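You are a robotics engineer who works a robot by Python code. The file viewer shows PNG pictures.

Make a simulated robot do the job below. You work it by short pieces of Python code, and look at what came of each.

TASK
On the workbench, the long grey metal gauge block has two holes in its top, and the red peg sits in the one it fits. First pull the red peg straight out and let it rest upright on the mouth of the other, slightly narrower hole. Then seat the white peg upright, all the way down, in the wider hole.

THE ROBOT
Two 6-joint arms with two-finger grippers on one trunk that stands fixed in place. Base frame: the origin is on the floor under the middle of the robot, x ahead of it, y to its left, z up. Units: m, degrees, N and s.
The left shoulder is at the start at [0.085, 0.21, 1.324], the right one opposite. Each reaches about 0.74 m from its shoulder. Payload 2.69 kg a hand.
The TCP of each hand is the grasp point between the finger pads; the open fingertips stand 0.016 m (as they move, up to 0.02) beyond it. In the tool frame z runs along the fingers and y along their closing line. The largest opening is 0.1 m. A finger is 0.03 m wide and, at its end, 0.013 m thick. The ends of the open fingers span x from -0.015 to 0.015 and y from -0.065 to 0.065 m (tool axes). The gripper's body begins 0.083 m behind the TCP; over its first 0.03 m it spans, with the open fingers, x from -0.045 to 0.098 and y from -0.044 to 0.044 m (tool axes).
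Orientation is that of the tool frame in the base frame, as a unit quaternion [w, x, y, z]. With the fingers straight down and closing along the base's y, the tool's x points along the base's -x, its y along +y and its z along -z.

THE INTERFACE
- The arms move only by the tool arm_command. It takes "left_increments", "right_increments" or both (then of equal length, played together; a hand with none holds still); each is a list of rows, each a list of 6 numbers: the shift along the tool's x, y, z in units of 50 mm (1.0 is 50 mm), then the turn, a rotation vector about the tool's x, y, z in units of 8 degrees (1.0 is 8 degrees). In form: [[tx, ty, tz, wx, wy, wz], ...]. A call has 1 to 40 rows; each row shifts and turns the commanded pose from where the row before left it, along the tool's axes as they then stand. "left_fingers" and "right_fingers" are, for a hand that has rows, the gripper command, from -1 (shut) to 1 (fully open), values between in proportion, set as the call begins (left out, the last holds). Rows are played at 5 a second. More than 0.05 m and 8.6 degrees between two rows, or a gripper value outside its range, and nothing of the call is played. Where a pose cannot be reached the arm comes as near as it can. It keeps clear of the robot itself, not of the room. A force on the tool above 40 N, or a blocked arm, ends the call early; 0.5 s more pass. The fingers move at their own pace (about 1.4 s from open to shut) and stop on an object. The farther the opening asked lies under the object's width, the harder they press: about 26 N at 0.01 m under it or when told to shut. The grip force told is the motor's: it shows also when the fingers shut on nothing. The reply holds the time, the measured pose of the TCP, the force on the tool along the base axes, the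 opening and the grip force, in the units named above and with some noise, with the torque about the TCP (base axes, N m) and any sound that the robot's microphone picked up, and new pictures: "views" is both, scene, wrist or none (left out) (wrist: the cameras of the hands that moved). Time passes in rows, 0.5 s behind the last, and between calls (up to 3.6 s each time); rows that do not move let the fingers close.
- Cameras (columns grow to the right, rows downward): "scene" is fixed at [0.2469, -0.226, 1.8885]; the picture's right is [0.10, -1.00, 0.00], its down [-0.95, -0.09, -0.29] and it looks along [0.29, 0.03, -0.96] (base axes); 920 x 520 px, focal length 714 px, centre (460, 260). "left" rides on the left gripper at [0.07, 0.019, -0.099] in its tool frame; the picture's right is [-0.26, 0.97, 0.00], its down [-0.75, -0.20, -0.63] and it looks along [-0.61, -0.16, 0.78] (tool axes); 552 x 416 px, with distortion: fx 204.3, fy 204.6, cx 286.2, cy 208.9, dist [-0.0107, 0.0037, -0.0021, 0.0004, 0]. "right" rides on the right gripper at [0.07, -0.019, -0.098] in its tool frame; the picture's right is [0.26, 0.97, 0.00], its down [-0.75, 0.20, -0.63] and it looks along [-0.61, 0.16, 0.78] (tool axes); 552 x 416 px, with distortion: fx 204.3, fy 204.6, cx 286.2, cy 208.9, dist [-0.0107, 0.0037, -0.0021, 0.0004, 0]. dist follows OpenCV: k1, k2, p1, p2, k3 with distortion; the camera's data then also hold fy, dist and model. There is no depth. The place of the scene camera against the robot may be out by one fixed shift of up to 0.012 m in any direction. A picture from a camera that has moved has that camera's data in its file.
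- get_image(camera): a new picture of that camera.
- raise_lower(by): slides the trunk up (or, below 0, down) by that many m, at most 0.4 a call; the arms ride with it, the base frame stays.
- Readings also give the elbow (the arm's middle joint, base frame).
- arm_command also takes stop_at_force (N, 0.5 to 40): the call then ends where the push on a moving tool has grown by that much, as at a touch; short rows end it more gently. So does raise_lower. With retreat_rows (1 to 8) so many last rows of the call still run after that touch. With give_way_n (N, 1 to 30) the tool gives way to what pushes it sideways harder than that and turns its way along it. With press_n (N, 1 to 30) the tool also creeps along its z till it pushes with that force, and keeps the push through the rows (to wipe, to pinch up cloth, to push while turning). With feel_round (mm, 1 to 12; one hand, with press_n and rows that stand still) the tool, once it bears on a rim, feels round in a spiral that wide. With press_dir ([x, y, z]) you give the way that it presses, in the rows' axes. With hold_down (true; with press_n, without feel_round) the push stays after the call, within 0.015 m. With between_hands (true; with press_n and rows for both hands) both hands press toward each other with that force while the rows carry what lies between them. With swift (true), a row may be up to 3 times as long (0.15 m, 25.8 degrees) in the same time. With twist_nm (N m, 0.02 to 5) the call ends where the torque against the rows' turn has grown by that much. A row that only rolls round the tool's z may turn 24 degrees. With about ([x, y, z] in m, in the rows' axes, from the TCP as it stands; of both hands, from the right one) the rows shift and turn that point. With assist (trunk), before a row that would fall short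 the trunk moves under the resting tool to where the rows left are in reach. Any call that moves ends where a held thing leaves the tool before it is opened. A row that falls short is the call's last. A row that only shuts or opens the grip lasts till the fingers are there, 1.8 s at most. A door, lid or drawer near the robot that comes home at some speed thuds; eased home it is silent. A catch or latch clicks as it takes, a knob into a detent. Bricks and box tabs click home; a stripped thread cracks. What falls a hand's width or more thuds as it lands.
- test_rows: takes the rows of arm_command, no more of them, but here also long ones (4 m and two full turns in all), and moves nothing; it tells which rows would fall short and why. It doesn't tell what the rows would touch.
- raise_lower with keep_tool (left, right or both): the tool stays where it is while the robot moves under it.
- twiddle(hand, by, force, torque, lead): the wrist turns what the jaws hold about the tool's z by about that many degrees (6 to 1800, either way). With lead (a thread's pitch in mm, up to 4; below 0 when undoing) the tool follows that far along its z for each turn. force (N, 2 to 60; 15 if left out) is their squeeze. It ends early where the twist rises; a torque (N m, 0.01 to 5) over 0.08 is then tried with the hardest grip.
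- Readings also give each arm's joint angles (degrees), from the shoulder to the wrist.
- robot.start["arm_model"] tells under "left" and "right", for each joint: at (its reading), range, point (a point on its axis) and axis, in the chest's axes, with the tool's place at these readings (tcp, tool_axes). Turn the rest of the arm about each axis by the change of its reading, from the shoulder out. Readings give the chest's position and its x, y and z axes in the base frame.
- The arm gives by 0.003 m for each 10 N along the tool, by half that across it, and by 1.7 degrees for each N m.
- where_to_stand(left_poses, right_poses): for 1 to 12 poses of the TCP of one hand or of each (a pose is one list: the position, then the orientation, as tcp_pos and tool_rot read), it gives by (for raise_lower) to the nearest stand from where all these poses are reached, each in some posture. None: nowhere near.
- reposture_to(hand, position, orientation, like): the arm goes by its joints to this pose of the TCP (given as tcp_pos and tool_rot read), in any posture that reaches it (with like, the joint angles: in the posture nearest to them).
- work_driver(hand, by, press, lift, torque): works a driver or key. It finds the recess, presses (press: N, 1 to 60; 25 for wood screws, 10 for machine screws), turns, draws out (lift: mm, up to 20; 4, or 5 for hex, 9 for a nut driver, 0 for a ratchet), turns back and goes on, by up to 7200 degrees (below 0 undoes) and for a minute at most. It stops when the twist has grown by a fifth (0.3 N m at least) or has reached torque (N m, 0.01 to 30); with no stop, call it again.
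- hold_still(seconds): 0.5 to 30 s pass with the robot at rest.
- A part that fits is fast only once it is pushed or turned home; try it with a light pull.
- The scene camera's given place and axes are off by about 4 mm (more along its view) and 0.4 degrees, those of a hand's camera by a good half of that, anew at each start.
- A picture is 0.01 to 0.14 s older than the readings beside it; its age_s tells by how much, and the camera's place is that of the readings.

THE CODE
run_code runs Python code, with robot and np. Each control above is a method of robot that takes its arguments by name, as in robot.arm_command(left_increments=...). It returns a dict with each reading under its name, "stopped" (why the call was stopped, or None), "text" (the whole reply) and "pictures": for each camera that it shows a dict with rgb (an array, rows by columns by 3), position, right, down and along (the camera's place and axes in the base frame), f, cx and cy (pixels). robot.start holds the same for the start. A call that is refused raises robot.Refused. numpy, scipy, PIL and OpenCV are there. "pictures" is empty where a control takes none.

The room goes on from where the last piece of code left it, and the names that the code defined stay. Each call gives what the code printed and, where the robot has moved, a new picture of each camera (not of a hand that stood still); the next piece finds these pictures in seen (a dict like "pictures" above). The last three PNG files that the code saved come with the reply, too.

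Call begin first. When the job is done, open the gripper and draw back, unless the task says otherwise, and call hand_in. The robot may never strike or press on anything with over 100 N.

Request:
begin()

```text
The code runs in /workdir/runs/start0.
time_s: 0.0
left_tcp_pos: [0.5622, 0.212, 1.0099]
left_tool_rot: [0.0, 0.001, 1.0, 0.0]
left_wrist_force: [0.0, 0.0, -0.1]
left_torque: [-0.02, 0.01, -0.01]
left_finger_gap: 0.1
left_finger_force: 0.0
left_joint angles: [51.6, 5.9, 0.0, 60.5, 10.6, -109.7, 12.5]
left_elbow: [0.3235, 0.2029, 1.1607]
right_tcp_pos: [0.2437, -0.2918, 1.2209]
right_tool_rot: [0.0, -0.001, 1.0, 0.001]
right_wrist_force: [-0.2, 0.0, 0.6]
right_torque: [0.02, -0.02, 0.01]
right_finger_gap: 0.1
right_finger_force: 0.0
right_joint angles: [15.9, 110.6, 0.0, 132.8, -64.2, 87.3, -135.9]
right_elbow: [0.0982, -0.4767, 1.425]
trunk travel left (down, up): [-0.875, 0.065]
chest position: [0.0004, 0.0003, 1.3166]
chest axes: [[1.0, 0.0, -0.0001], [0.0, 1.0, 0.0001], [0.0001, -0.0001, 1.0]]
at 0 s; pictures: scene, right, left
```

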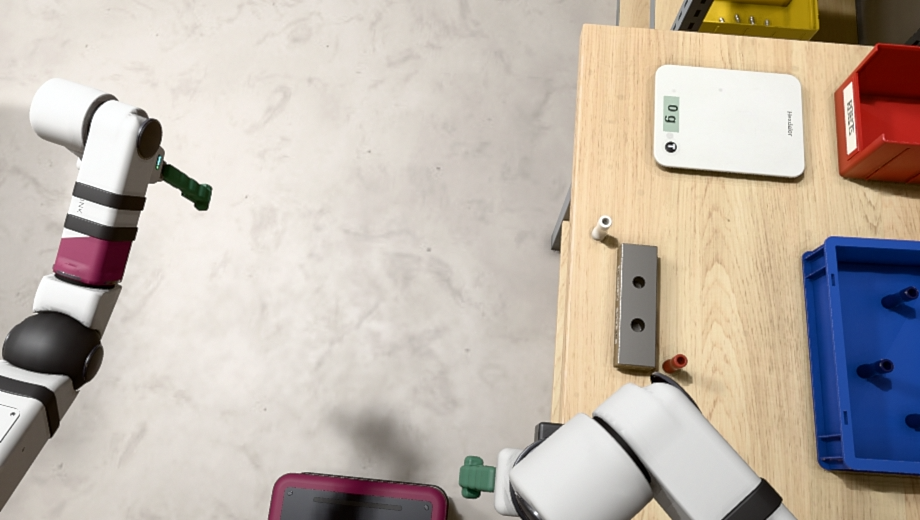

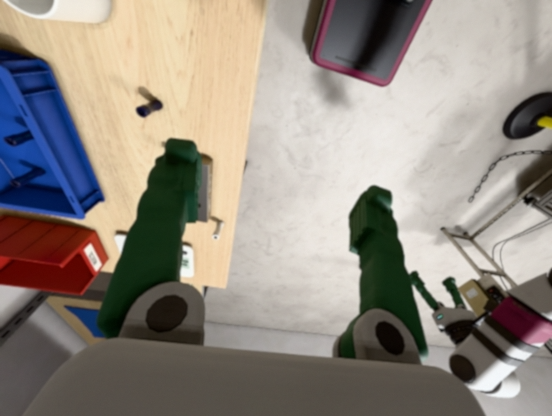

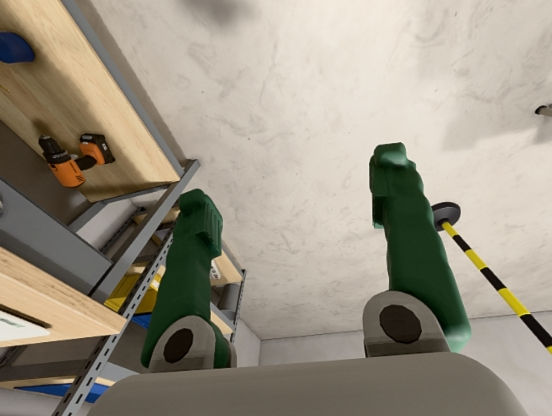

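```python
from PIL import Image
import cv2
print(robot.start.keys())
P=robot.start['pictures']
for k,v in P.items():
    print(k,{a:b for a,b in v.items() if a!='rgb'})
im=P['scene']['rgb']
Image.fromarray(im[190:410,560:740]).resize((900,1100),Image.LANCZOS).save('a.png')
Image.fromarray(P['right']['rgb']).resize((1104,832),Image.LANCZOS).save('b.png')
print(robot.start['arm_model'])
```

```text
dict_keys(['stopped', 'text', 'time_s', 'left_tcp_pos', 'left_tool_rot', 'left_wrist_force', 'left_torque', 'left_finger_gap', 'left_finger_force', 'left_joint angles', 'left_elbow', 'right_tcp_pos', 'right_tool_rot', 'right_wrist_force', 'right_torque', 'right_finger_gap', 'right_finger_force', 'right_joint angles', 'right_elbow', 'trunk travel left (down, up)', 'chest position', 'chest axes', 'pictures', 'arm_model'])
scene {'position': array([ 0.2469, -0.226 ,  1.8885]), 'right': array([ 0.095 , -0.9955,  0.    ]), 'down': array([-0.9529, -0.0909, -0.2893]), 'along': array([ 0.2879,  0.0275, -0.9573]), 'f': 714.3, 'cx': 460.0, 'cy': 260.0, 'age_s': 0.038}
right {'position': array([ 0.1726, -0.3105,  1.3214]), 'right': array([-0.2578,  0.9662,  0.0023]), 'down': array([0.751 , 0.1989, 0.6296]), 'along': array([ 0.6079,  0.164 , -0.7769]), 'f': 204.3, 'cx': 286.2, 'cy': 208.9, 'fy': 204.6, 'dist': array([-0.0107,  0.0037, -0.0021,  0.0004,  0.    ]), 'model': 'radial', 'age_s': 0.032}
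left {'position': array([0.4922, 0.2299, 1.1069]), 'right': array([ 2.587e-01,  9.659e-01, -8.000e-04]), 'down': array([ 0.7506, -0.2006,  0.6295]), 'along': array([ 0.6079, -0.1635, -0.777 ]), 'f': 204.3, 'cx': 286.2, 'cy': 208.9, 'fy': 204.6, 'dist': array([-0.0107,  0.0037, -0.0021,  0.0004,  0.    ]), 'model': 'radial', 'age_s': 0.03}
{'left': {'at': [51.59, 5.89, 0.0, 60.48, 10.58, -109.66, 12.5], 'range': [[-66.0, 170.0], [-23.0, 147.0], [0.0, 0.0], [2.0, 144.0], [-164.0, 164.0], [-115.0, 115.0], [-172.0, 172.0]], 'point': [[0.0698, 0.1481, 0.0001], [0.0847, 0.2103, 0.0069], [0.151, 0.2096, -0.0483], [0.3229, 0.2018, -0.1565], [0.4021, 0.1894, -0.1567], [0.5615, 0.2121, -0.1028], [0.5615, 0.2121, -0.1578]], 'axis': [[0.0, -0.9554, -0.2954], [0.6211, -0.2315, 0.7487], [0.0, 0.0, 0.0], [-0.1535, -0.9728, -0.1735], [-0.9192, 0.205, -0.3363], [-0.2174, -0.9761, -0.0006], [0.0001, -0.0007, 1.0]], 'slides': [False, False, False, False, False, False, False], 'tcp': [0.5615, 0.2122, -0.3078], 'tool_axes': [[-1.0, 0.001, 0.0001], [0.001, 1.0, 0.0007], [-0.0001, 0.0007, -1.0]]}, 'right': {'at': [15.86, 110.65, 0.0, 132.81, -64.2, 87.26, -135.89], 'range': [[-66.0, 170.0], [-23.0, 147.0], [0.0, 0.0], [2.0, 144.0], [-164.0, 164.0], [-115.0, 115.0], [-172.0, 172.0]], 'point': [[0.0698, -0.1479, 0.0001], [0.075, -0.2119, 0.0008], [0.0736, -0.2927, 0.031], [0.0967, -0.479, 0.1088], [0.1684, -0.4441, 0.1172], [0.2435, -0.2919, 0.1098], [0.2435, -0.2918, 0.0548]], 'axis': [[0.0, -0.9553, 0.2956], [-0.9619, -0.0808, -0.2611], [0.0, 0.0, 0.0], [-0.2728, 0.3415, 0.8994], [0.7169, 0.6957, -0.0466], [-0.6964, 0.7176, 0.0002], [0.0007, 0.001, -1.0]], 'slides': [False, False, False, False, False, False, False], 'tcp': [0.2436, -0.2917, -0.0952], 'tool_axes': [[-1.0, -0.0004, -0.0007], [-0.0004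, 1.0, 0.001], [0.0007, 0.001, -1.0]]}}
at 0 s; pictures: a.png, b.png
```

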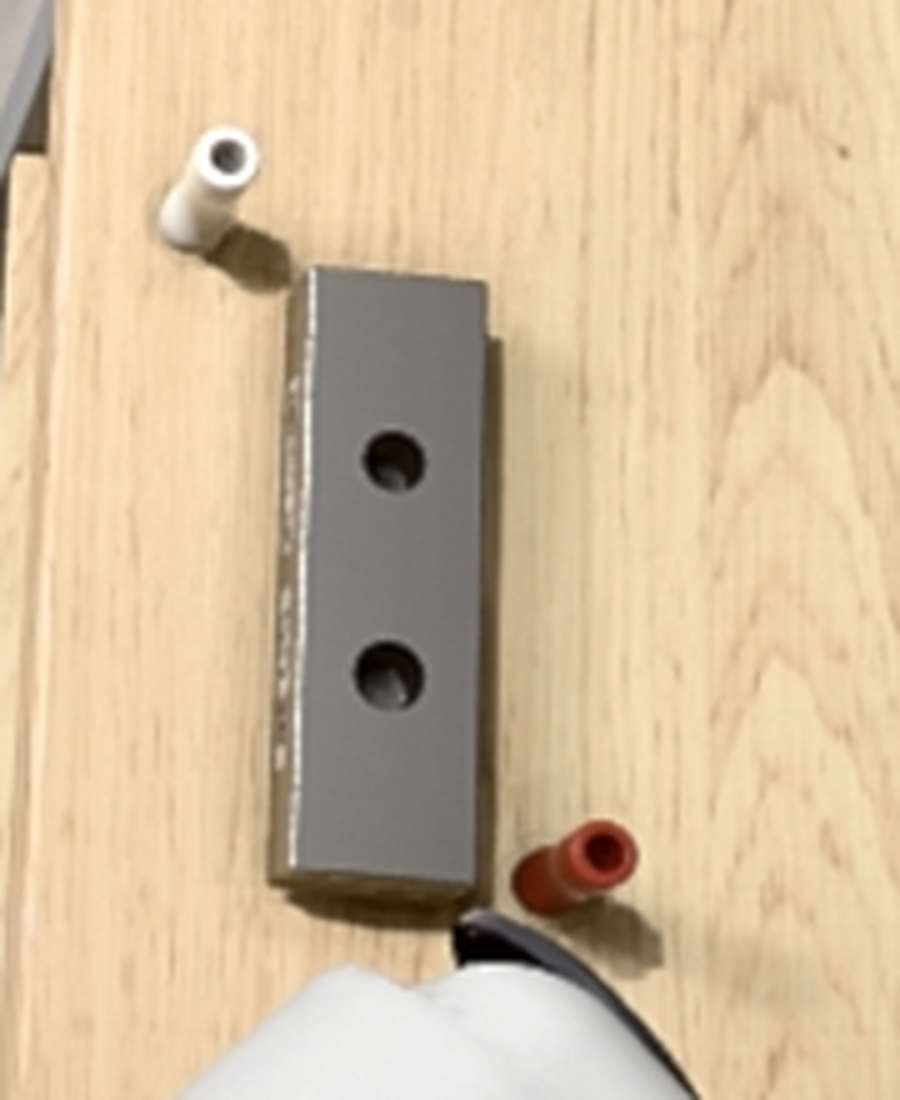

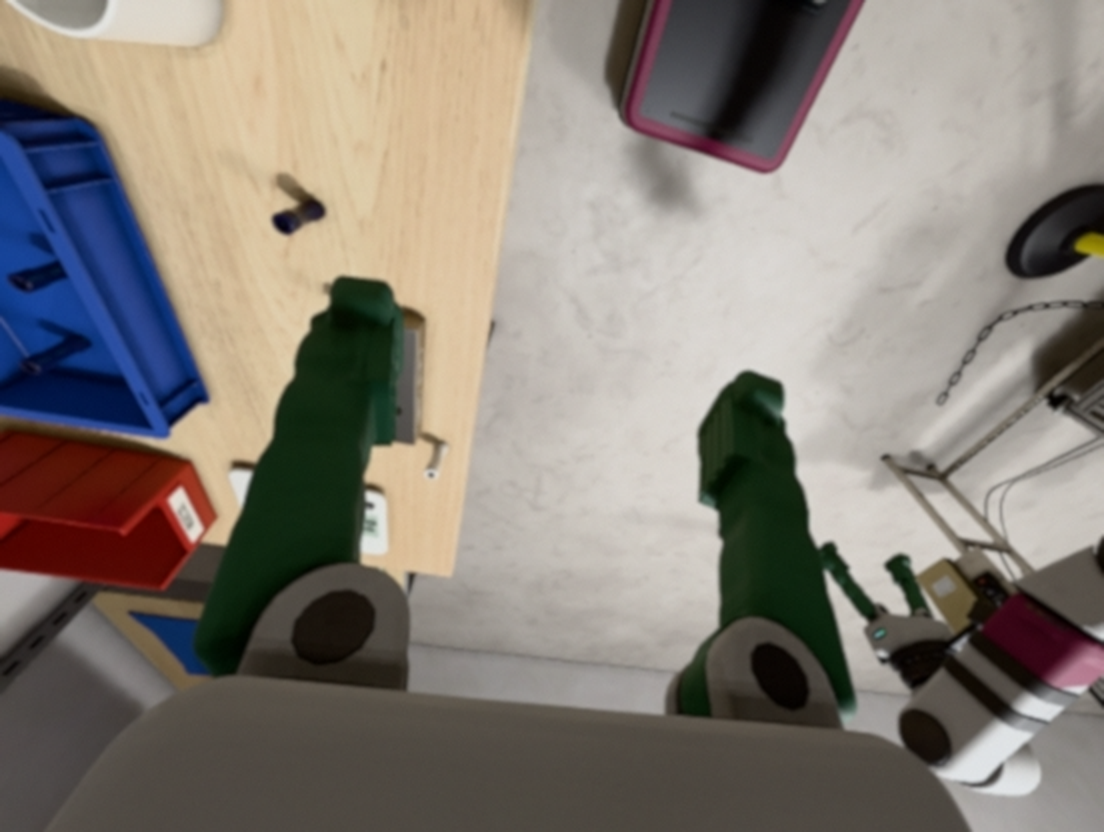

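```python
from scipy.spatial.transform import Rotation as R
def ray(c,u,v):
    if 'dist' in c:
        K=np.array([[c['f'],0,c['cx']],[0,c['fy'],c['cy']],[0,0,1]])
        x,y=cv2.undistortPoints(np.array([[[u,v]]],float),K,np.array(c['dist']))[0,0]
    else:
        x,y=(u-c['cx'])/c['f'],(v-c['cy'])/c['f']
    d=np.array(c['along'])+x*np.array(c['right'])+y*np.array(c['down'])
    return np.array(c['position']),d/np.linalg.norm(d)
def proj(c,p):
    p=np.atleast_2d(p)-np.array(c['position'])
    q=np.stack([p@c['right'],p@c['down'],p@c['along']],1)
    if 'dist' in c:
        K=np.array([[c['f'],0,c['cx']],[0,c['fy'],c['cy']],[0,0,1]])
        return cv2.projectPoints(q,np.zeros(3),np.zeros(3),K,np.array(c['dist']))[0][:,0]
    return np.stack([c['cx']+c['f']*q[:,0]/q[:,2],c['cy']+c['f']*q[:,1]/q[:,2]],1)
def tri(*rs):
    A=np.zeros((3,3));b=np.zeros(3)
    for o,d in rs:
        M=np.eye(3)-np.outer(d,d);A+=M;b+=M@o
    p=np.linalg.solve(A,b)
    return p,[float(np.linalg.norm((np.eye(3)-np.outer(d,d))@(p-o))) for o,d in rs]
def onz(c,u,v,z):
    o,d=ray(c,u,v);return o+d*(z-o[2])/d[2]
S=P['scene'];Rr=P['right']
print(tri(ray(S,605.5,221.3),ray(Rr,215.7,236.5)))
print(tri(ray(S,597.5,234),ray(Rr,220,221)))
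print(tri(ray(S,583,25),ray(Rr,226,288)))
for z in (0.85,0.9,0.95):
    print(z,onz(S,639,282,z+.04),onz(S,638,325,z+.04),onz(S,669,366,z),onz(S,597.5,234,z),onz(Rr,156,105,z))
```

```text
(array([ 0.60580604, -0.39226235,  0.94647868]), [0.0040996571493894535, 0.0040996571493892965])
(array([ 0.60878002, -0.39442923,  0.88317761]), [0.002305752186566493, 0.0023057521865666097])
(array([ 0.95934671, -0.3520183 ,  0.89299551]), [0.005596799603222389, 0.005596799603222519])
0.85 [ 0.53869389 -0.45827845  0.89      ] [ 0.47516168 -0.45830594  0.89      ] [ 0.42785719 -0.51387496  0.85      ] [ 0.62079829 -0.40240282  0.85      ] [ 0.34044252 -0.54890507  0.85      ]
0.9 [ 0.52408228 -0.44664708  0.94      ] [ 0.46373145 -0.44667319  0.94      ] [ 0.41914476 -0.50001483  0.9       ] [ 0.60279645 -0.39390966  0.9       ] [ 0.32263996 -0.52361815  0.9       ]
0.95 [ 0.50947067 -0.43501571  0.99      ] [ 0.45230122 -0.43504044  0.99      ] [ 0.41043233 -0.48615469  0.95      ] [ 0.58479461 -0.38541651  0.95      ] [ 0.30483741 -0.49833123  0.95      ]
at 0 s; pictures: none, as the robot has not moved
```

```python
def Rq(q): return R.from_quat([q[1],q[2],q[3],q[0]])
def qR(r):
    x=r.as_quat();return [x[3],x[0],x[1],x[2]]
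DOWN=Rq([0,0,1,0])
last=robot.start
def upd(r):
    global last
    last=r;return r
def pose(h='right'):
    return np.array(last[h+'_tcp_pos']),Rq(last[h+'_tool_rot'])
def mkrows(p0,r0,p1,r1,step=0.03,ast=6.0,nmin=1):
    p1=np.array(p1,float)
    rv=(r0.inv()*r1).as_rotvec()
    n=max(nmin,int(np.ceil(np.linalg.norm(p1-p0)/step)),int(np.ceil(np.degrees(np.linalg.norm(rv))/ast)))
    rows=[];r=r0
    for i in range(n):
        t=r.inv().apply((p1-p0)/n)/0.05
        rows.append([*map(float,t),*map(float,np.degrees(rv/n)/8)])
        r=r*R.from_rotvec(rv/n)
    return rows
def show(r,h='right'):
    print('t',r['time_s'],'stopped',r['stopped'],'pos',r[h+'_tcp_pos'],'rot',r[h+'_tool_rot'],'F',r[h+'_wrist_force'],'T',r[h+'_torque'],'gap',r[h+'_finger_gap'],'gf',r[h+'_finger_force'],'J',r[h+'_joint angles'])
def goto(p,r=None,h='right',step=0.03,ast=6.0,nmin=1,fingers=None,pad=0,quiet=False,**kw):
    p0,r0=pose(h)
    if r is None:r=r0
    rows=mkrows(p0,r0,p,r,step,ast,nmin)+[[0]*6]*pad
    a={h+'_increments':rows}
    if fingers is not None:a[h+'_fingers']=fingers
    res=upd(robot.arm_command(**a,**kw))
    if not quiet: show(res,h)
    return res
def test(p,r,h='right'):
    p0,r0=pose(h)
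    print(robot.test_rows(**{h+'_increments':mkrows(p0,r0,p,r)})['text'])
test([0.42,-0.45,1.08],DOWN)
print(robot.where_to_stand(right_poses=[[0.42,-0.5,0.93,0,0,1,0],[0.61,-0.39,0.93,0,0,1,0],[0.53,-0.45,1.05,0,0,1,0]])['text'])
```

```text
right hand would fall short: row 6, 7, 8, 9, 10 (row 6: joint 6 at its end (1 is at the shoulder); short by 0.024 m and 0.0 degrees; the last pose is in reach with the trunk moved by 0.05 m; with assist the robot looks for a place from which the rows are in reach)
by: None
at 0 s; pictures: scene
```

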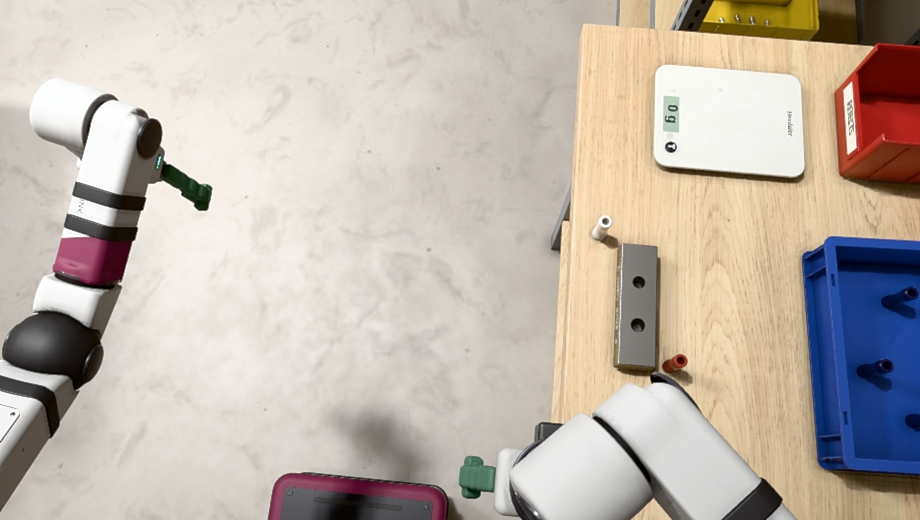

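```python
from scipy.optimize import least_squares
AM=robot.start['arm_model']
def fk(q,h='right',chest=None,allp=False):
    m=AM[h]
    if chest is None: chest=np.array(last['chest position'])
    Rm=np.eye(3);t=np.zeros(3);pts=[]
    for i in range(7):
        p=np.array(m['point'][i]);pts.append(Rm@p+t+chest)
        a=np.array(m['axis'][i])
        if np.linalg.norm(a)<.5: continue
        Ri=R.from_rotvec(a/np.linalg.norm(a)*np.radians(q[i]-m['at'][i])).as_matrix()
        t=t+Rm@(p-Ri@p);Rm=Rm@Ri
    p=Rm@np.array(m['tcp'])+t+chest
    ro=R.from_matrix(Rm@np.array(m['tool_axes']).T)
    return (p,ro,pts) if allp else (p,ro)
idx=[0,1,3,4,5,6]
def ik(p,r,q0,h='right',chest=None):
    m=AM[h];rg=np.array(m['range'])[idx]
    def f(x):
        q=np.zeros(7);q[idx]=x
        pp,rr=fk(q,h,chest)
        return np.r_[(pp-p)*100,(rr*r.inv()).as_rotvec()*20]
    s=least_squares(f,np.clip(np.array(q0,float)[idx],rg[:,0]+.01,rg[:,1]-.01),bounds=(rg[:,0],rg[:,1]),max_nfev=60)
    q=np.zeros(7);q[idx]=s.x
    return q,np.linalg.norm(s.fun)
def allik(p,r,h='right',chest=None,n=14):
    rg=np.array(AM[h]['range']);out=[];rng=np.random.default_rng(0)
    for i in range(n):
        q,e=ik(np.array(p),r,rng.uniform(rg[:,0],rg[:,1]),h,chest)
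        if e<0.05 and not any(np.abs(q-o).max()<2 for o in out):out.append(q)
    return out
np.set_printoptions(precision=4,suppress=True,linewidth=160)
print(fk(last['right_joint angles']))
for dz in (0.06,0,-0.1):
  ch=np.array([0,0,1.3166+dz])
  for p in ([0.42,-0.5,0.93],[0.61,-0.39,0.93],[0.53,-0.45,1.03],[0.47,-0.45,0.96]):
    print(dz,p,[np.round(q).tolist() for q in allik(p,DOWN,chest=ch,n=8)])
```

```text
(array([ 0.244 , -0.2914,  1.2215]), Rotation.from_matrix(array([[-1.    , -0.0009,  0.0009],
                            [-0.0009,  1.    ,  0.0014],
                            [-0.0009,  0.0014, -1.    ]])))
0.06 [0.42, -0.5, 0.93] [[27.0, 47.0, 0.0, 32.0, -135.0, 74.0, 147.0]]
0.06 [0.61, -0.39, 0.93] []
0.06 [0.53, -0.45, 1.03] [[59.0, 43.0, 0.0, 5.0, -150.0, 76.0, 146.0]]
0.06 [0.47, -0.45, 0.96] [[33.0, 43.0, 0.0, 37.0, -142.0, 81.0, 155.0]]
0 [0.42, -0.5, 0.93] [[23.0, 53.0, 0.0, 48.0, -131.0, 85.0, 154.0], [21.0, 43.0, 0.0, 71.0, 41.0, -96.0, -6.0]]
0 [0.61, -0.39, 0.93] []
0 [0.53, -0.45, 1.03] [[52.0, 47.0, 0.0, 30.0, -147.0, 94.0, 154.0], [49.0, 36.0, 0.0, 50.0, 30.0, -104.0, -9.0]]
0 [0.47, -0.45, 0.96] [[32.0, 48.0, 0.0, 50.0, -138.0, 92.0, 161.0]]
-0.1 [0.42, -0.5, 0.93] [[24.0, 63.0, 0.0, 61.0, -123.0, 99.0, 162.0], [22.0, 54.0, 0.0, 87.0, 54.0, -109.0, 4.0]]
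-0.1 [0.61, -0.39, 0.93] []
-0.1 [0.53, -0.45, 1.03] [[59.0, 52.0, 0.0, 38.0, -146.0, 109.0, 156.0]]
-0.1 [0.47, -0.45, 0.96] [[36.0, 55.0, 0.0, 61.0, -132.0, 107.0, 166.0]]
at 0 s; pictures: none, as the robot has not moved
```

```python
def ori(tilt,yaw=0,flip=True):
    # fingers lean toward heading 'yaw' by 'tilt'; flip: camera on the far (upper) side
    b=DOWN*R.from_euler('z',180,degrees=True) if flip else DOWN
    return R.from_euler('z',yaw,degrees=True)*R.from_euler('y',-tilt,degrees=True)*b
print(ori(30).as_matrix())
ch=np.array([0,0,1.3166])
for tilt in (15,25,35):
  for p in ([0.42,-0.5,0.93],[0.61,-0.39,0.93],[0.61,-0.39,1.03],[0.53,-0.45,1.03],[0.47,-0.45,0.96]):
    q,e=ik(np.array(p),ori(tilt),[30,50,0,60,-130,80,-30],chest=ch)
    print(tilt,p,np.round(q),round(e,3))
def simpath(p1,r1,p0=None,r0=None,q=None,n=10,chest=None):
    if p0 is None: p0,r0=pose();q=last['right_joint angles']
    rv=(r0.inv()*r1).as_rotvec()
    for i in range(1,n+1):
        q,e=ik(p0+(np.array(p1)-p0)*i/n,r0*R.from_rotvec(rv*i/n),q,chest=chest)
        print(i,np.round(q),round(e,3))
    return q
q=simpath([0.36,-0.40,1.15],ori(0,-90,False)*R.from_euler('z',0))
q=simpath([0.36,-0.40,1.15],ori(0,90,False)*R.from_euler('z',0))
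```

```text
[[ 0.866  0.     0.5  ]
 [ 0.    -1.     0.   ]
 [ 0.5    0.    -0.866]]
15 [0.42, -0.5, 0.93] [  10.   56.    0.   62. -118.   69.  -22.] 0.0
15 [0.61, -0.39, 0.93] [  57.   34.    0.    4. -144.   54.  -30.] 1.181
15 [0.61, -0.39, 1.03] [  55.   40.    0.   30. -146.   79.  -20.] 0.0
15 [0.53, -0.45, 1.03] [  36.   52.    0.   55. -132.   86.  -17.] 0.0
15 [0.47, -0.45, 0.96] [  19.   52.    0.   66. -127.   78.  -13.] 0.0
25 [0.42, -0.5, 0.93] [   2.   58.    0.   67. -111.   56.  -23.] 0.0
25 [0.61, -0.39, 0.93] [  45.   35.    0.   23. -139.   54.  -27.] 0.0
25 [0.61, -0.39, 1.03] [  44.   41.    0.   48. -140.   75.  -14.] 0.0
25 [0.53, -0.45, 1.03] [  27.   54.    0.   65. -125.   76.  -13.] 0.0
25 [0.47, -0.45, 0.96] [  11.   54.    0.   73. -122.   66.  -12.] 0.0
35 [0.42, -0.5, 0.93] [  -5.   57.    0.   69. -103.   42.  -28.] 0.0
35 [0.61, -0.39, 0.93] [  35.   35.    0.   38. -134.   47.  -25.] 0.0
35 [0.61, -0.39, 1.03] [  36.   43.    0.   59. -136.   66.  -11.] 0.0
35 [0.53, -0.45, 1.03] [  19.   56.    0.   71. -120.   63.  -11.] 0.0
35 [0.47, -0.45, 0.96] [   4.   54.    0.   77. -119.   52.  -12.] 0.0
1 [  14.  108.    0.  130.  -67.   89. -129.] 0.0
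2 [  10.  110.    0.  127.  -68.   86. -125.] 0.0
3 [   4.  114.    0.  123.  -68.   80. -121.] 0.0
4 [  -2.  118.    0.  120.  -67.   75. -117.] 0.0
5 [  -8.  122.    0.  117.  -64.   69. -114.] 0.0
6 [ -14.  125.    0.  113.  -61.   64. -110.] 0.0
7 [ -20.  128.    0.  109.  -58.   60. -106.] 0.0
8 [ -25.  131.    0.  106.  -54.   56. -102.] 0.0
9 [-30. 134.   0. 102. -49.  53. -99.] 0.0
10 [-35. 137.   0.  98. -44.  51. -95.] 0.0
1 [  23.   95.    0.  130.  -71.  103. -141.] 0.0
2 [  20.   96.    0.  127.  -73.  101. -155.] 0.0
3 [  18.   94.    0.  124.  -76.  102. -167.] 0.0
4 [  25.   82.    0.  122.  -83.  115. -172.] 1.135
5 [  26.   81.    0.  126.  -85.  115. -172.] 3.991
6 [  26.   80.    0.  130.  -87.  115. -172.] 7.047
7 [  26.   79.    0.  134.  -89.  115. -172.] 10.128
8 [  27.   79.    0.  139.  -91.  115. -172.] 13.21
9 [  27.   79.    0.  144.  -92.  115. -172.] 16.281
10 [  28.   79.    0.  144.  -92.  115. -172.] 19.424
at 0 s; pictures: none, as the robot has not moved
```

```python
rm=R.from_euler('y',-15,degrees=True)*ori(0,-90,False)
pm=np.array([0.42,-0.38,1.16])
q=simpath(pm,rm,n=6)
q=simpath([0.47,-0.44,1.06],ori(30),pm,rm,q,n=6)
p0,r0=pose()
rows=mkrows(p0,r0,pm,rm)+mkrows(pm,rm,[0.47,-0.44,1.06],ori(30))
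print(len(rows),robot.test_rows(right_increments=rows)['text'])
```

```text
1 [  13.  107.    0.  127.  -69.   86. -126.] 0.0
2 [   2.  115.    0.  121.  -67.   73. -121.] 0.0
3 [  -9.  123.    0.  116.  -63.   60. -115.] 0.0
4 [ -19.  129.    0.  110.  -56.   49. -109.] 0.0
5 [ -28.  135.    0.  105.  -48.   40. -102.] 0.0
6 [-36. 141.   0. 100. -38.  33. -95.] 0.0
1 [-41. 140.   0.  99. -32.  28. -89.] 0.0
2 [-46. 139.   0.  99. -24.  21. -84.] 0.0
3 [-51. 139.   0. 100.  -9.  14. -84.] 0.0
4 [ -54.  141.    0.  107.   30.    4. -108.] 0.39
5 [ -58.  147.    0.  107.   70.    8. -128.] 1.899
6 [ -61.  147.    0.  103.   75.   13. -118.] 3.282
32 right hand would fall short: row 27, 28, 29, 30, 31, 32 (row 27: the arm can't take that pose from this posture; short by 0.006 m and 4.0 degrees; another posture of the arm reaches the last pose; with assist the robot looks for a place from which the rows are in reach)
at 0 s; pictures: scene
```

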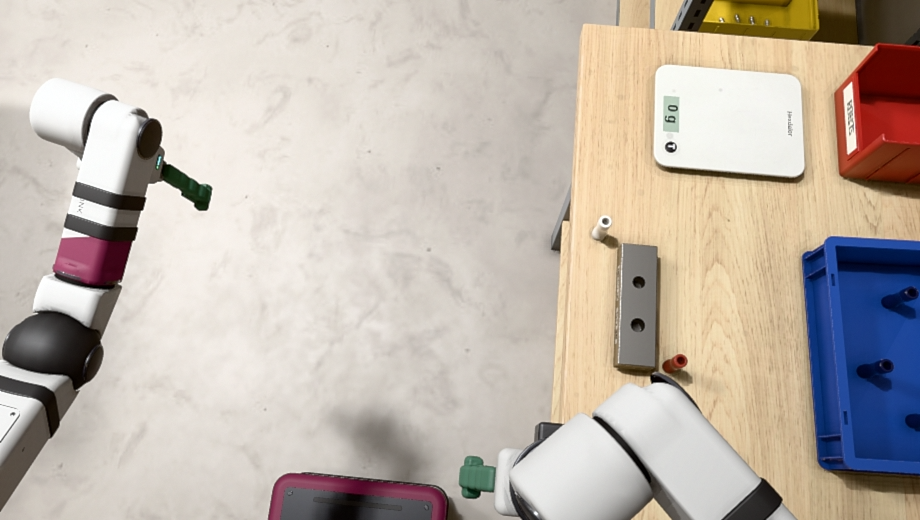

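```python
pv=np.array([0.46,-0.44,1.10])
qv,e=ik(pv,ori(30),[10,60,0,80,-115,70,-10]);print(qv,e)
q0=np.array(last['right_joint angles'])
for s in np.linspace(0,1,9):
    p,r,pts=fk(q0+(qv-q0)*s,allp=True)
    print(round(s,2),p,r.apply([0,0,1]),'elbow',pts[3],'wrist',pts[5])
```

```text
[   9.7313   74.6442    0.       91.2427 -107.1128   69.6981    4.3247] 4.588426925217068e-11
0.0 [ 0.244  -0.2914  1.2215] [ 0.0009  0.0014 -1.    ] elbow [ 0.0972 -0.4788  1.4252] wrist [ 0.2439 -0.2916  1.4265]
0.12 [ 0.2829 -0.2986  1.2159] [ 0.1025  0.0542 -0.9933] elbow [ 0.1031 -0.4858  1.4042] wrist [ 0.262  -0.3098  1.4196]
0.25 [ 0.3198 -0.3099  1.2096] [ 0.1968  0.0915 -0.9762] elbow [ 0.1085 -0.4911  1.3825] wrist [ 0.2795 -0.3287  1.4097]
0.38 [ 0.354  -0.3252  1.2012] [ 0.2817  0.112  -0.953 ] elbow [ 0.1132 -0.4947  1.3604] wrist [ 0.2963 -0.3482  1.3966]
0.5 [ 0.3847 -0.3442  1.1898] [ 0.3549  0.1157 -0.9277] elbow [ 0.1173 -0.4966  1.3379] wrist [ 0.312  -0.3679  1.38  ]
0.62 [ 0.4113 -0.3661  1.1745] [ 0.4147  0.1039 -0.904 ] elbow [ 0.1207 -0.4968  1.3152] wrist [ 0.3263 -0.3875  1.3599]
0.75 [ 0.4331 -0.3902  1.1547] [ 0.4595  0.0786 -0.8847] elbow [ 0.1234 -0.4953  1.2924] wrist [ 0.3389 -0.4064  1.336 ]
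0.88 [ 0.4495 -0.4152  1.1299] [ 0.4882  0.0429 -0.8717] elbow [ 0.1254 -0.492   1.2698] wrist [ 0.3494 -0.4241  1.3086]
1.0 [ 0.46 -0.44  1.1 ] [ 0.5   -0.    -0.866] elbow [ 0.1267 -0.4871  1.2474] wrist [ 0.3575 -0.4401  1.2775]
at 0 s; pictures: none, as the robot has not moved
```

```python
r=upd(robot.reposture_to(hand='right',position=pv.tolist(),orientation=qR(ori(30)),like=qv.tolist()))
print(r['text'])
def snap(cam='right'):
    r=robot.get_image(camera=cam);return r['pictures'][cam]
def crop(c,u,v,w,h,s,name):
    im=Image.fromarray(c['rgb']).crop((u,v,u+w,v+h)).resize((w*s,h*s),Image.BICUBIC);im.save(name)
V1=snap();crop(V1,0,0,552,416,2,'a.png')
```

```text
time_s: 2.9
left_tcp_pos: [0.5623, 0.2119, 1.0098]
left_tool_rot: [0.0, 0.001, 1.0, 0.001]
left_wrist_force: [0.3, -0.4, -0.1]
left_torque: [-0.03, -0.02, -0.01]
left_finger_gap: 0.1
left_finger_force: 0.1
left_joint angles: [51.7, 5.9, 0.0, 60.7, 10.7, -110.0, 12.6]
left_elbow: [0.322, 0.2046, 1.1635]
right_tcp_pos: [0.4607, -0.4411, 1.1001]
right_tool_rot: [0.001, 0.966, -0.003, 0.257]
right_wrist_force: [-0.3, -0.8, -0.3]
right_torque: [-0.01, -0.02, 0.01]
right_finger_gap: 0.1
right_finger_force: 0.0
right_joint angles: [10.1, 74.7, 0.0, 91.3, -107.2, 70.3, 4.7]
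right_elbow: [0.1299, -0.4874, 1.2448]
trunk travel left (down, up): [-0.875, 0.065]
chest position: [-0.0, -0.0008, 1.3147]
chest axes: [[1.0, 0.0, 0.0], [0.0, 1.0, 0.0001], [0.0, -0.0001, 1.0]]
at 3 s; pictures: scene, right, a.png
```

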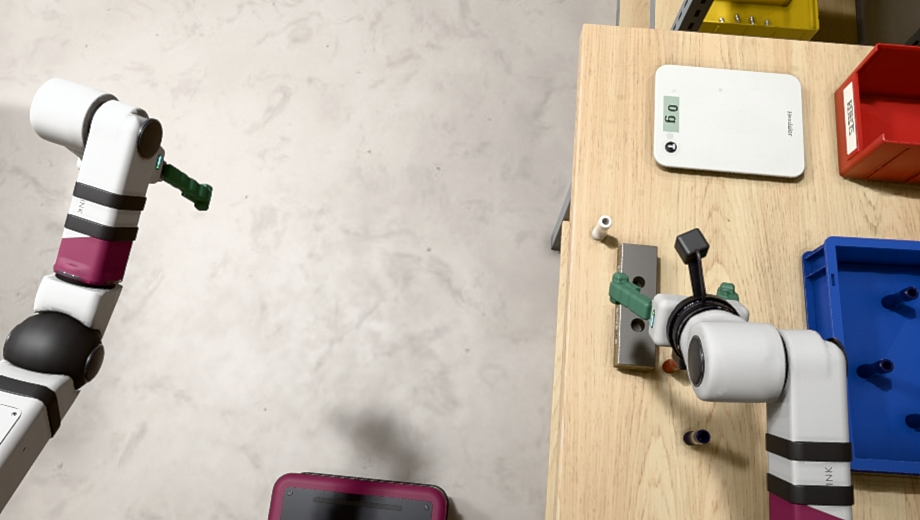

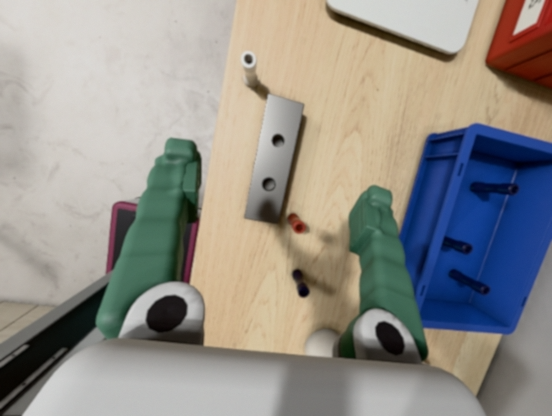

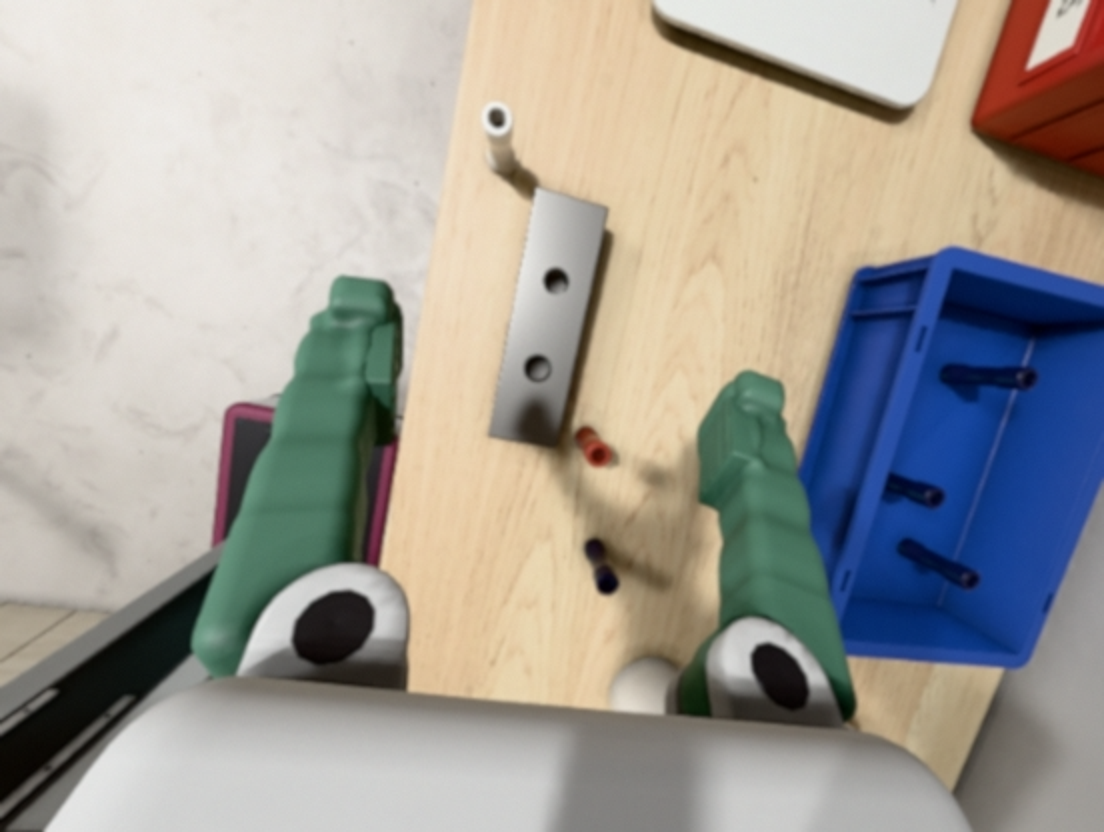

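```python
views=[]
def view(name=None):
    r=robot.get_image(camera='right')
    c=r['pictures']['right']
    rr=upd(robot.arm_command(right_increments=[[0]*6])) if 'right_tcp_pos' not in r else upd(r)
    c['tcp']=np.array(last['right_tcp_pos']);c['rot']=last['right_tool_rot']
    views.append(c)
    if name: crop(c,0,0,552,416,2,name)
    return c
view()
goto([0.49,-0.46,1.0],ori(30),pad=2);view('a.png')
goto([0.56,-0.43,1.0],ori(30),pad=2);view('b.png')
goto([0.45,-0.50,1.0],ori(15),pad=2);view('c.png')
print(len(views))
```

```text
t 4.6 stopped None pos [0.4894, -0.4583, 0.9994] rot [-0.002, 0.965, 0.0, 0.26] F [0.6, -1.0, 0.0] T [0.0, 0.03, 0.0] gap 0.1 gf 0.0 J [12.9, 57.5, 0.0, 73.5, -118.2, 63.6, -11.3]
t 6.2 stopped None pos [0.5586, -0.4306, 1.001] rot [0.002, 0.966, 0.001, 0.258] F [-0.8, -1.4, 0.4] T [-0.01, 0.0, -0.02] gap 0.1 gf 0.0 J [27.8, 48.1, 0.0, 61.1, -129.4, 67.2, -14.2]
t 8.2 stopped None pos [0.4473, -0.5009, 0.9995] rot [-0.002, 0.991, -0.001, 0.133] F [-0.4, -0.9, 0.8] T [0.0, 0.0, 0.01] gap 0.1 gf 0.1 J [16.3, 62.0, 0.0, 64.3, -116.1, 78.2, -18.1]
4
at 9 s; pictures: scene, right, a.png, b.png, c.png
```

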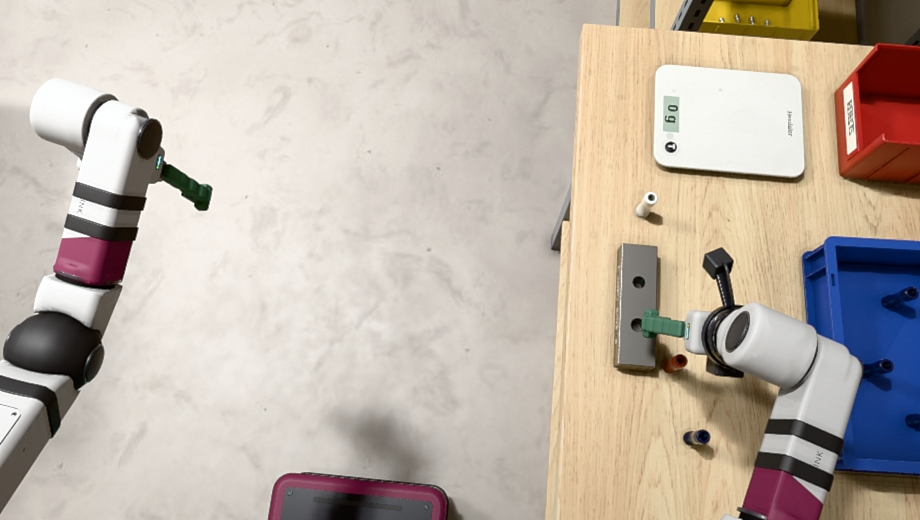

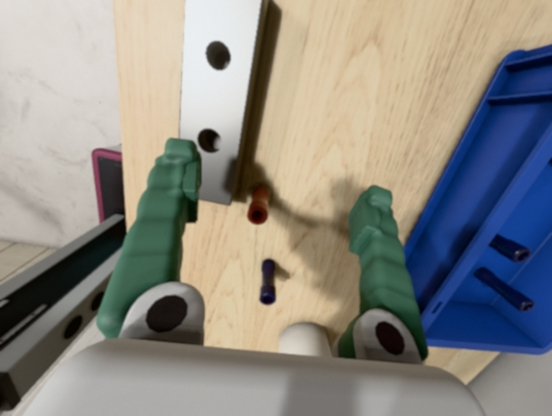

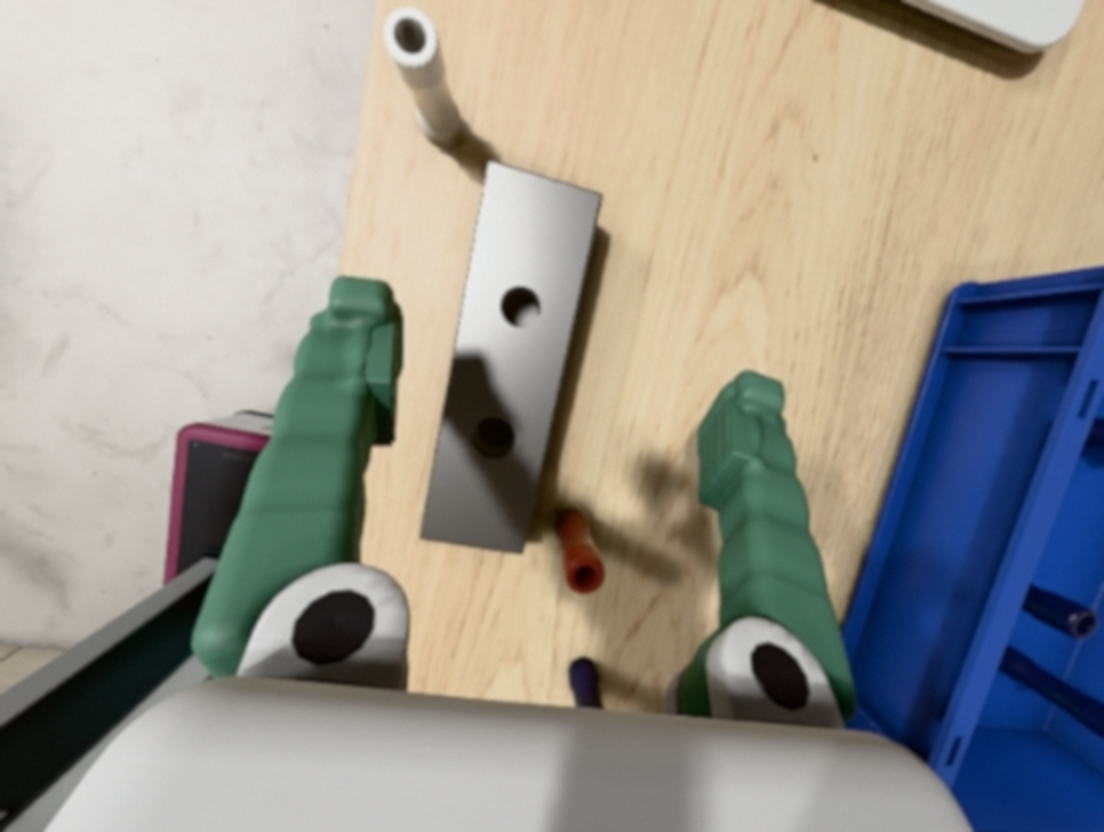

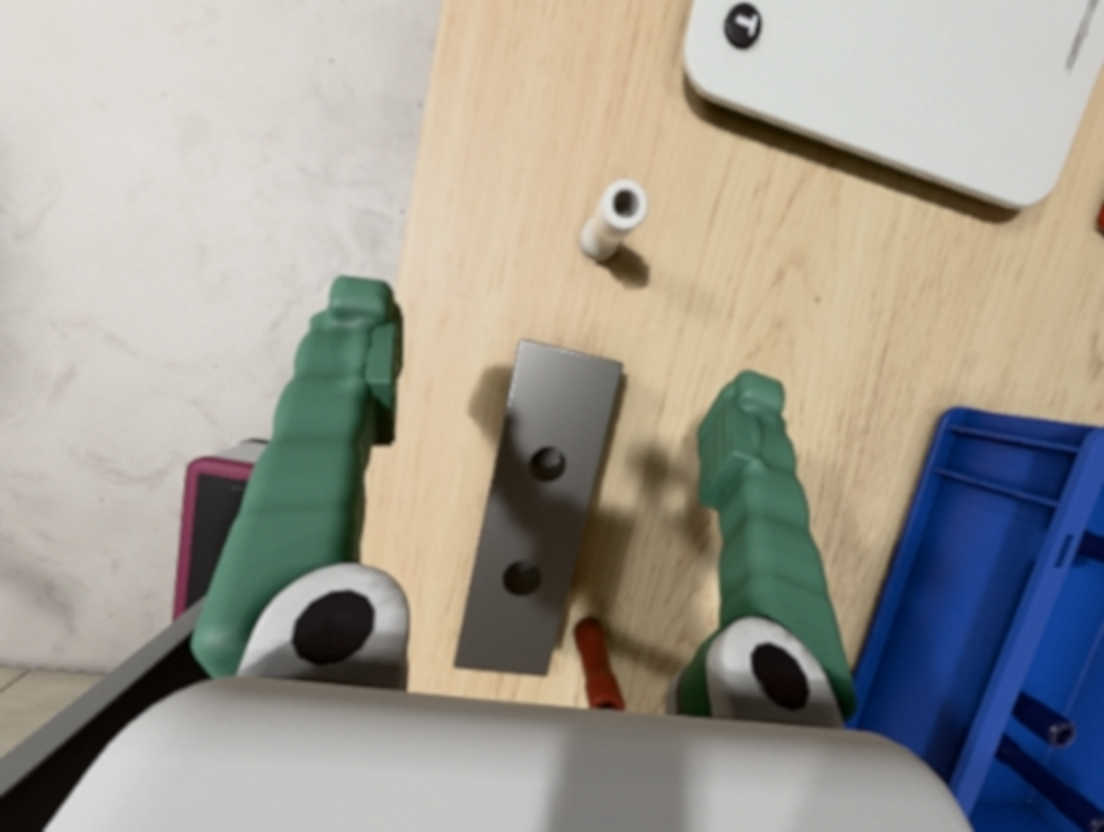

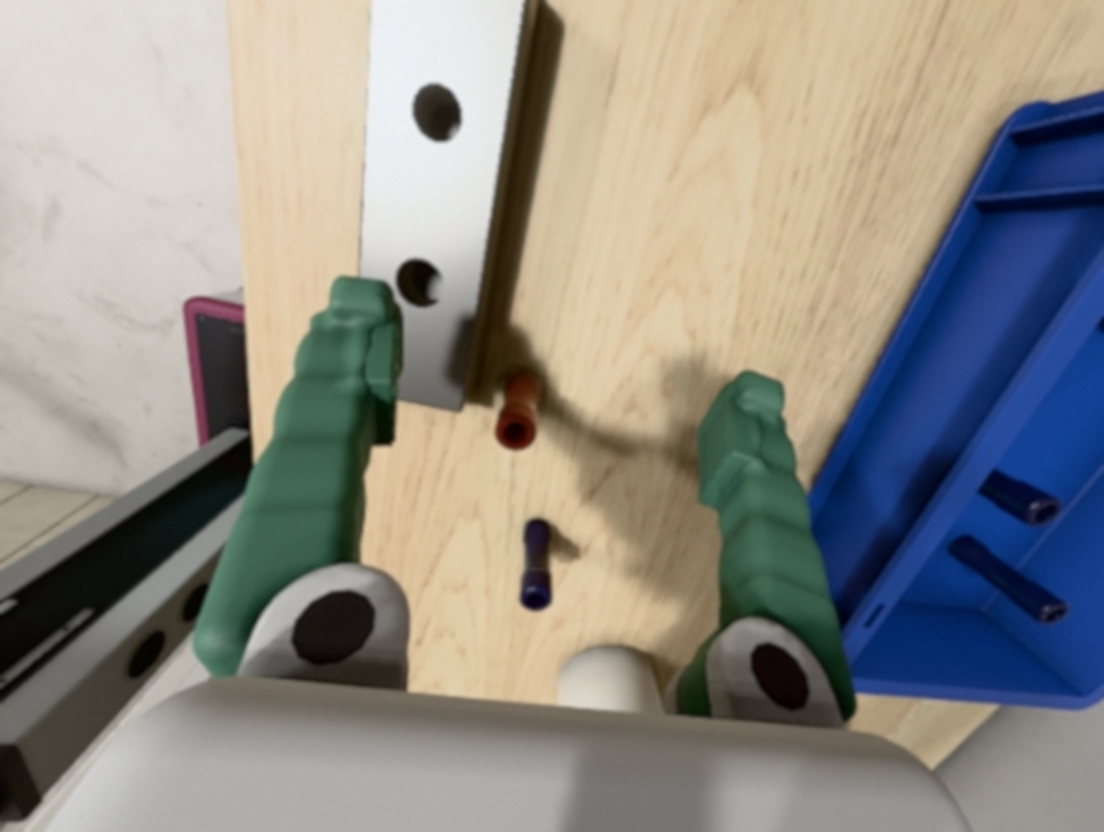

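```python
view()
S2=snap('scene')
def tile(items,name,w=60,s=8,cols=4):
    ims=[]
    for c,u,v in items:
        u0,v0=int(u-w//2),int(v-w//2)
        im=Image.fromarray(c['rgb']).crop((u0,v0,u0+w,v0+w)).resize((w*s,w*s),Image.BICUBIC)
        ims.append(im)
    rws=(len(ims)+cols-1)//cols
    T=Image.new('RGB',(cols*w*s,rws*w*s))
    for i,im in enumerate(ims):T.paste(im,((i%cols)*w*s,(i//cols)*w*s))
    T.save(name)
V=views
print('white top before',tri(ray(V[0],248.5,59.5),ray(V[1],205,18.5),ray(S,605.5,221.3)))
print('white base before',tri(ray(V[0],251,81),ray(V[1],221,64),ray(S,597.5,234)))
print('white top now',tri(ray(V[2],312.5,101.5),ray(S2,651,198)))
print('white base now',tri(ray(V[2],299,122),ray(S2,641,211)))
print('far hole',tri(ray(V[0],278,140),ray(V[1],260,153),ray(V[2],274,231.5),ray(V[3],218.5,56)))
print('near hole',tri(ray(V[0],269,184),ray(V[1],247,219),ray(V[2],261,289),ray(V[3],209.5,141)))
print('red top',tri(ray(V[0],299.5,227),ray(V[1],292.5,287),ray(V[3],258,215)))
print('red base',tri(ray(V[0],293.5,219),ray(V[1],285.5,262),ray(V[3],260,195),ray(V[2],294,315)))
tile([(V[1],292,275),(V[2],298,330),(V[3],259,206),(V[1],212,40),(V[2],306,110),(S2,646,205),(S2,675,363),(V[3],268,282)],'a.png',w=80,s=5)
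for c in V: print(c['position'],c['tcp'])
```

```text
white top before (array([ 0.5895, -0.3888,  0.9714]), [0.0038774117270583435, 0.0037653474196346036, 0.0069553711589082])
white base before (array([ 0.5887, -0.3888,  0.9203]), [0.0032776284182281777, 0.003844908066718003, 0.006480444393909681])
white top now (array([ 0.5445, -0.3998,  1.1872]), [0.0003047247844620789, 0.0003047247844620492])
white base now (array([ 0.5939, -0.4253,  1.0286]), [0.001401660985754149, 0.0014016609857544218])
far hole (array([ 0.5193, -0.437 ,  0.9333]), [0.00018961863493464033, 0.0003935039001293751, 0.0004519713157699183, 0.0009596359767701378])
near hole (array([ 0.4597, -0.4372,  0.9339]), [0.00042779721848391905, 0.0007163318901705479, 0.00035777455325796054, 0.0009082635106215937])
red top (array([ 0.4131, -0.4879,  0.9567]), [0.00052414091178967, 0.0005370833102031753, 0.0005225008452217532])
red base (array([ 0.4117, -0.4884,  0.9014]), [0.001102175628999606, 0.0008852414639620616, 0.002165921909368018, 0.0010334396427810334])
[ 0.4719 -0.4216  1.2195] [ 0.4609 -0.441   1.1002]
[ 0.5023 -0.4405  1.1176] [ 0.492  -0.4584  0.999 ]
[ 0.5697 -0.4118  1.12  ] [ 0.5589 -0.4303  1.0011]
[ 0.4895 -0.482   1.1133] [ 0.4468 -0.5012  0.9996]
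[ 0.4883 -0.4821  1.1128] [ 0.4472 -0.501   0.9995]
at 9 s; pictures: scene, a.png
```

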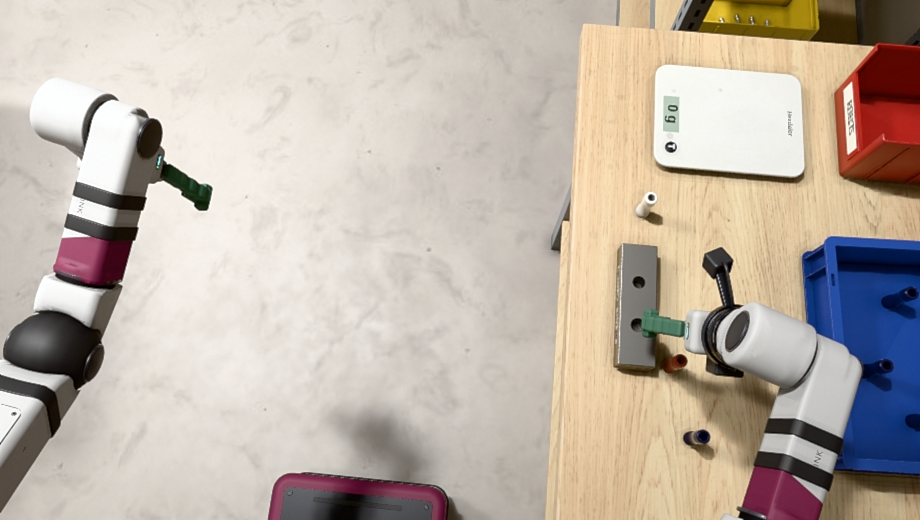

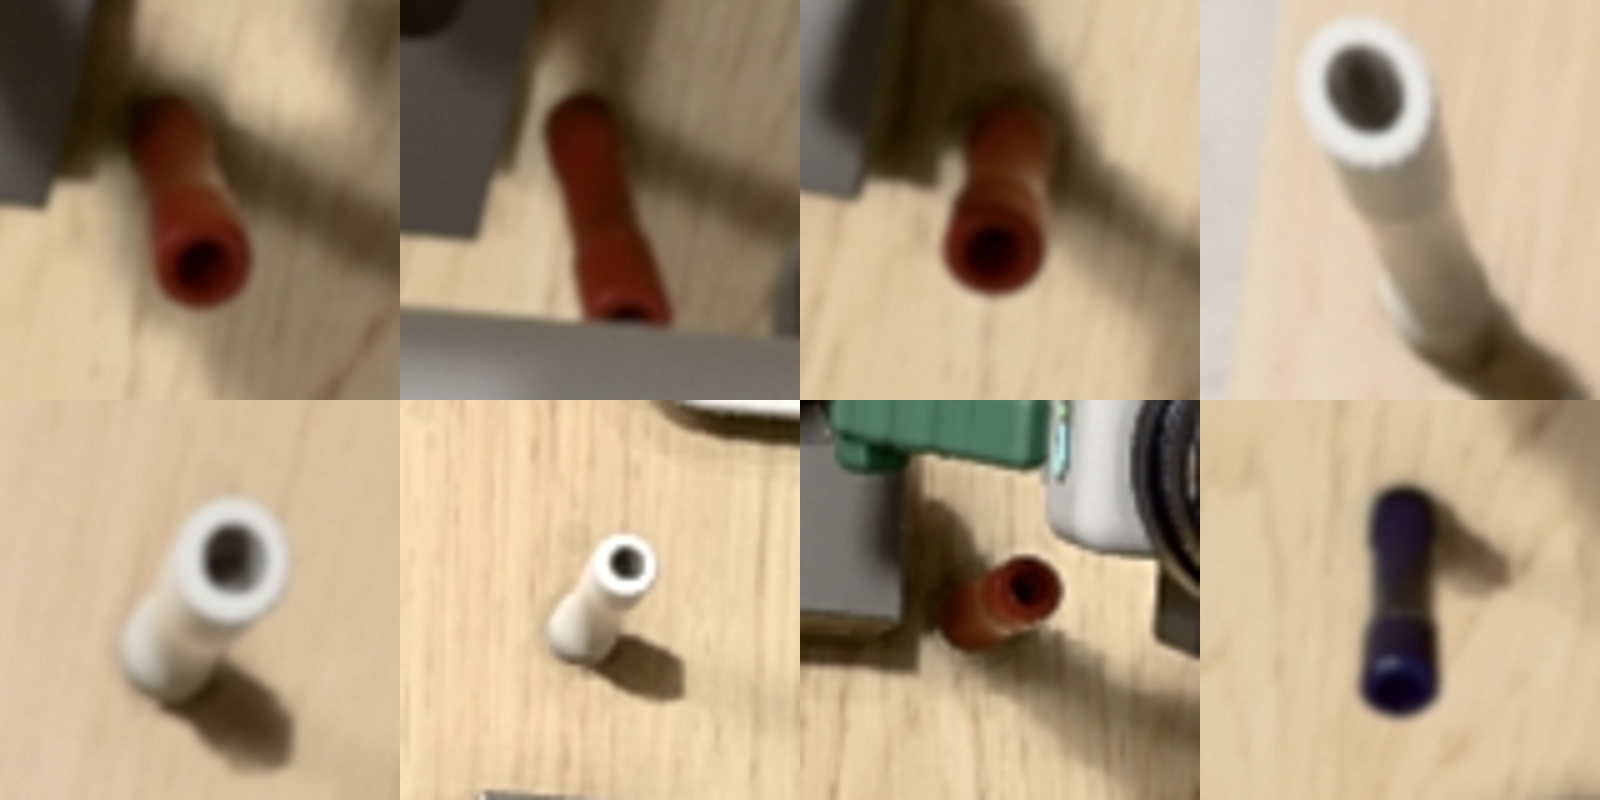

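```python
def still(s=0.8):
    return upd(robot.hold_still(seconds=s))
goto([0.47,-0.40,1.02],ori(30),quiet=True)
goto([0.47,-0.335,0.985],ori(30),fingers=0.0,pad=3);still();c=view('a.png')
goto([0.48,-0.44,1.0],ori(30),fingers=1.0,pad=3);still();view()
goto([0.49,-0.437,0.975],ori(30),pad=1);still();view('b.png')
goto([0.53,-0.437,0.975],ori(15),pad=1);still();view('c.png')
print(len(views))
```

```text
t 11.5 stopped None pos [0.4724, -0.3367, 0.9869] rot [0.001, 0.966, 0.001, 0.258] F [-0.2, -0.2, 0.1] T [-0.01, -0.02, 0.0] gap 0.0504 gf 0.1 J [10.3, 45.0, 0.0, 99.6, -138.4, 77.0, 9.9]
t 14.1 stopped None pos [0.4776, -0.4399, 0.999] rot [0.002, 0.966, -0.003, 0.259] F [0.3, -0.5, -0.5] T [-0.05, 0.01, 0.03] gap 0.0996 gf 0.1 J [9.8, 57.8, 0.0, 81.1, -120.5, 64.7, -4.9]
t 16.1 stopped None pos [0.4881, -0.4366, 0.9734] rot [0.001, 0.966, 0.002, 0.259] F [-0.3, -0.1, 0.0] T [0.04, -0.01, -0.01] gap 0.0996 gf 0.0 J [11.6, 53.2, 0.0, 76.1, -123.3, 63.0, -9.0]
t 18.4 stopped None pos [0.5309, -0.4361, 0.9773] rot [-0.004, 0.992, 0.0, 0.128] F [0.0, 0.5, 0.4] T [0.0, 0.0, -0.04] gap 0.0996 gf 0.1 J [33.7, 46.6, 0.0, 51.3, -134.6, 80.3, -17.7]
9
at 19 s; pictures: scene, right, a.png, b.png, c.png
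```

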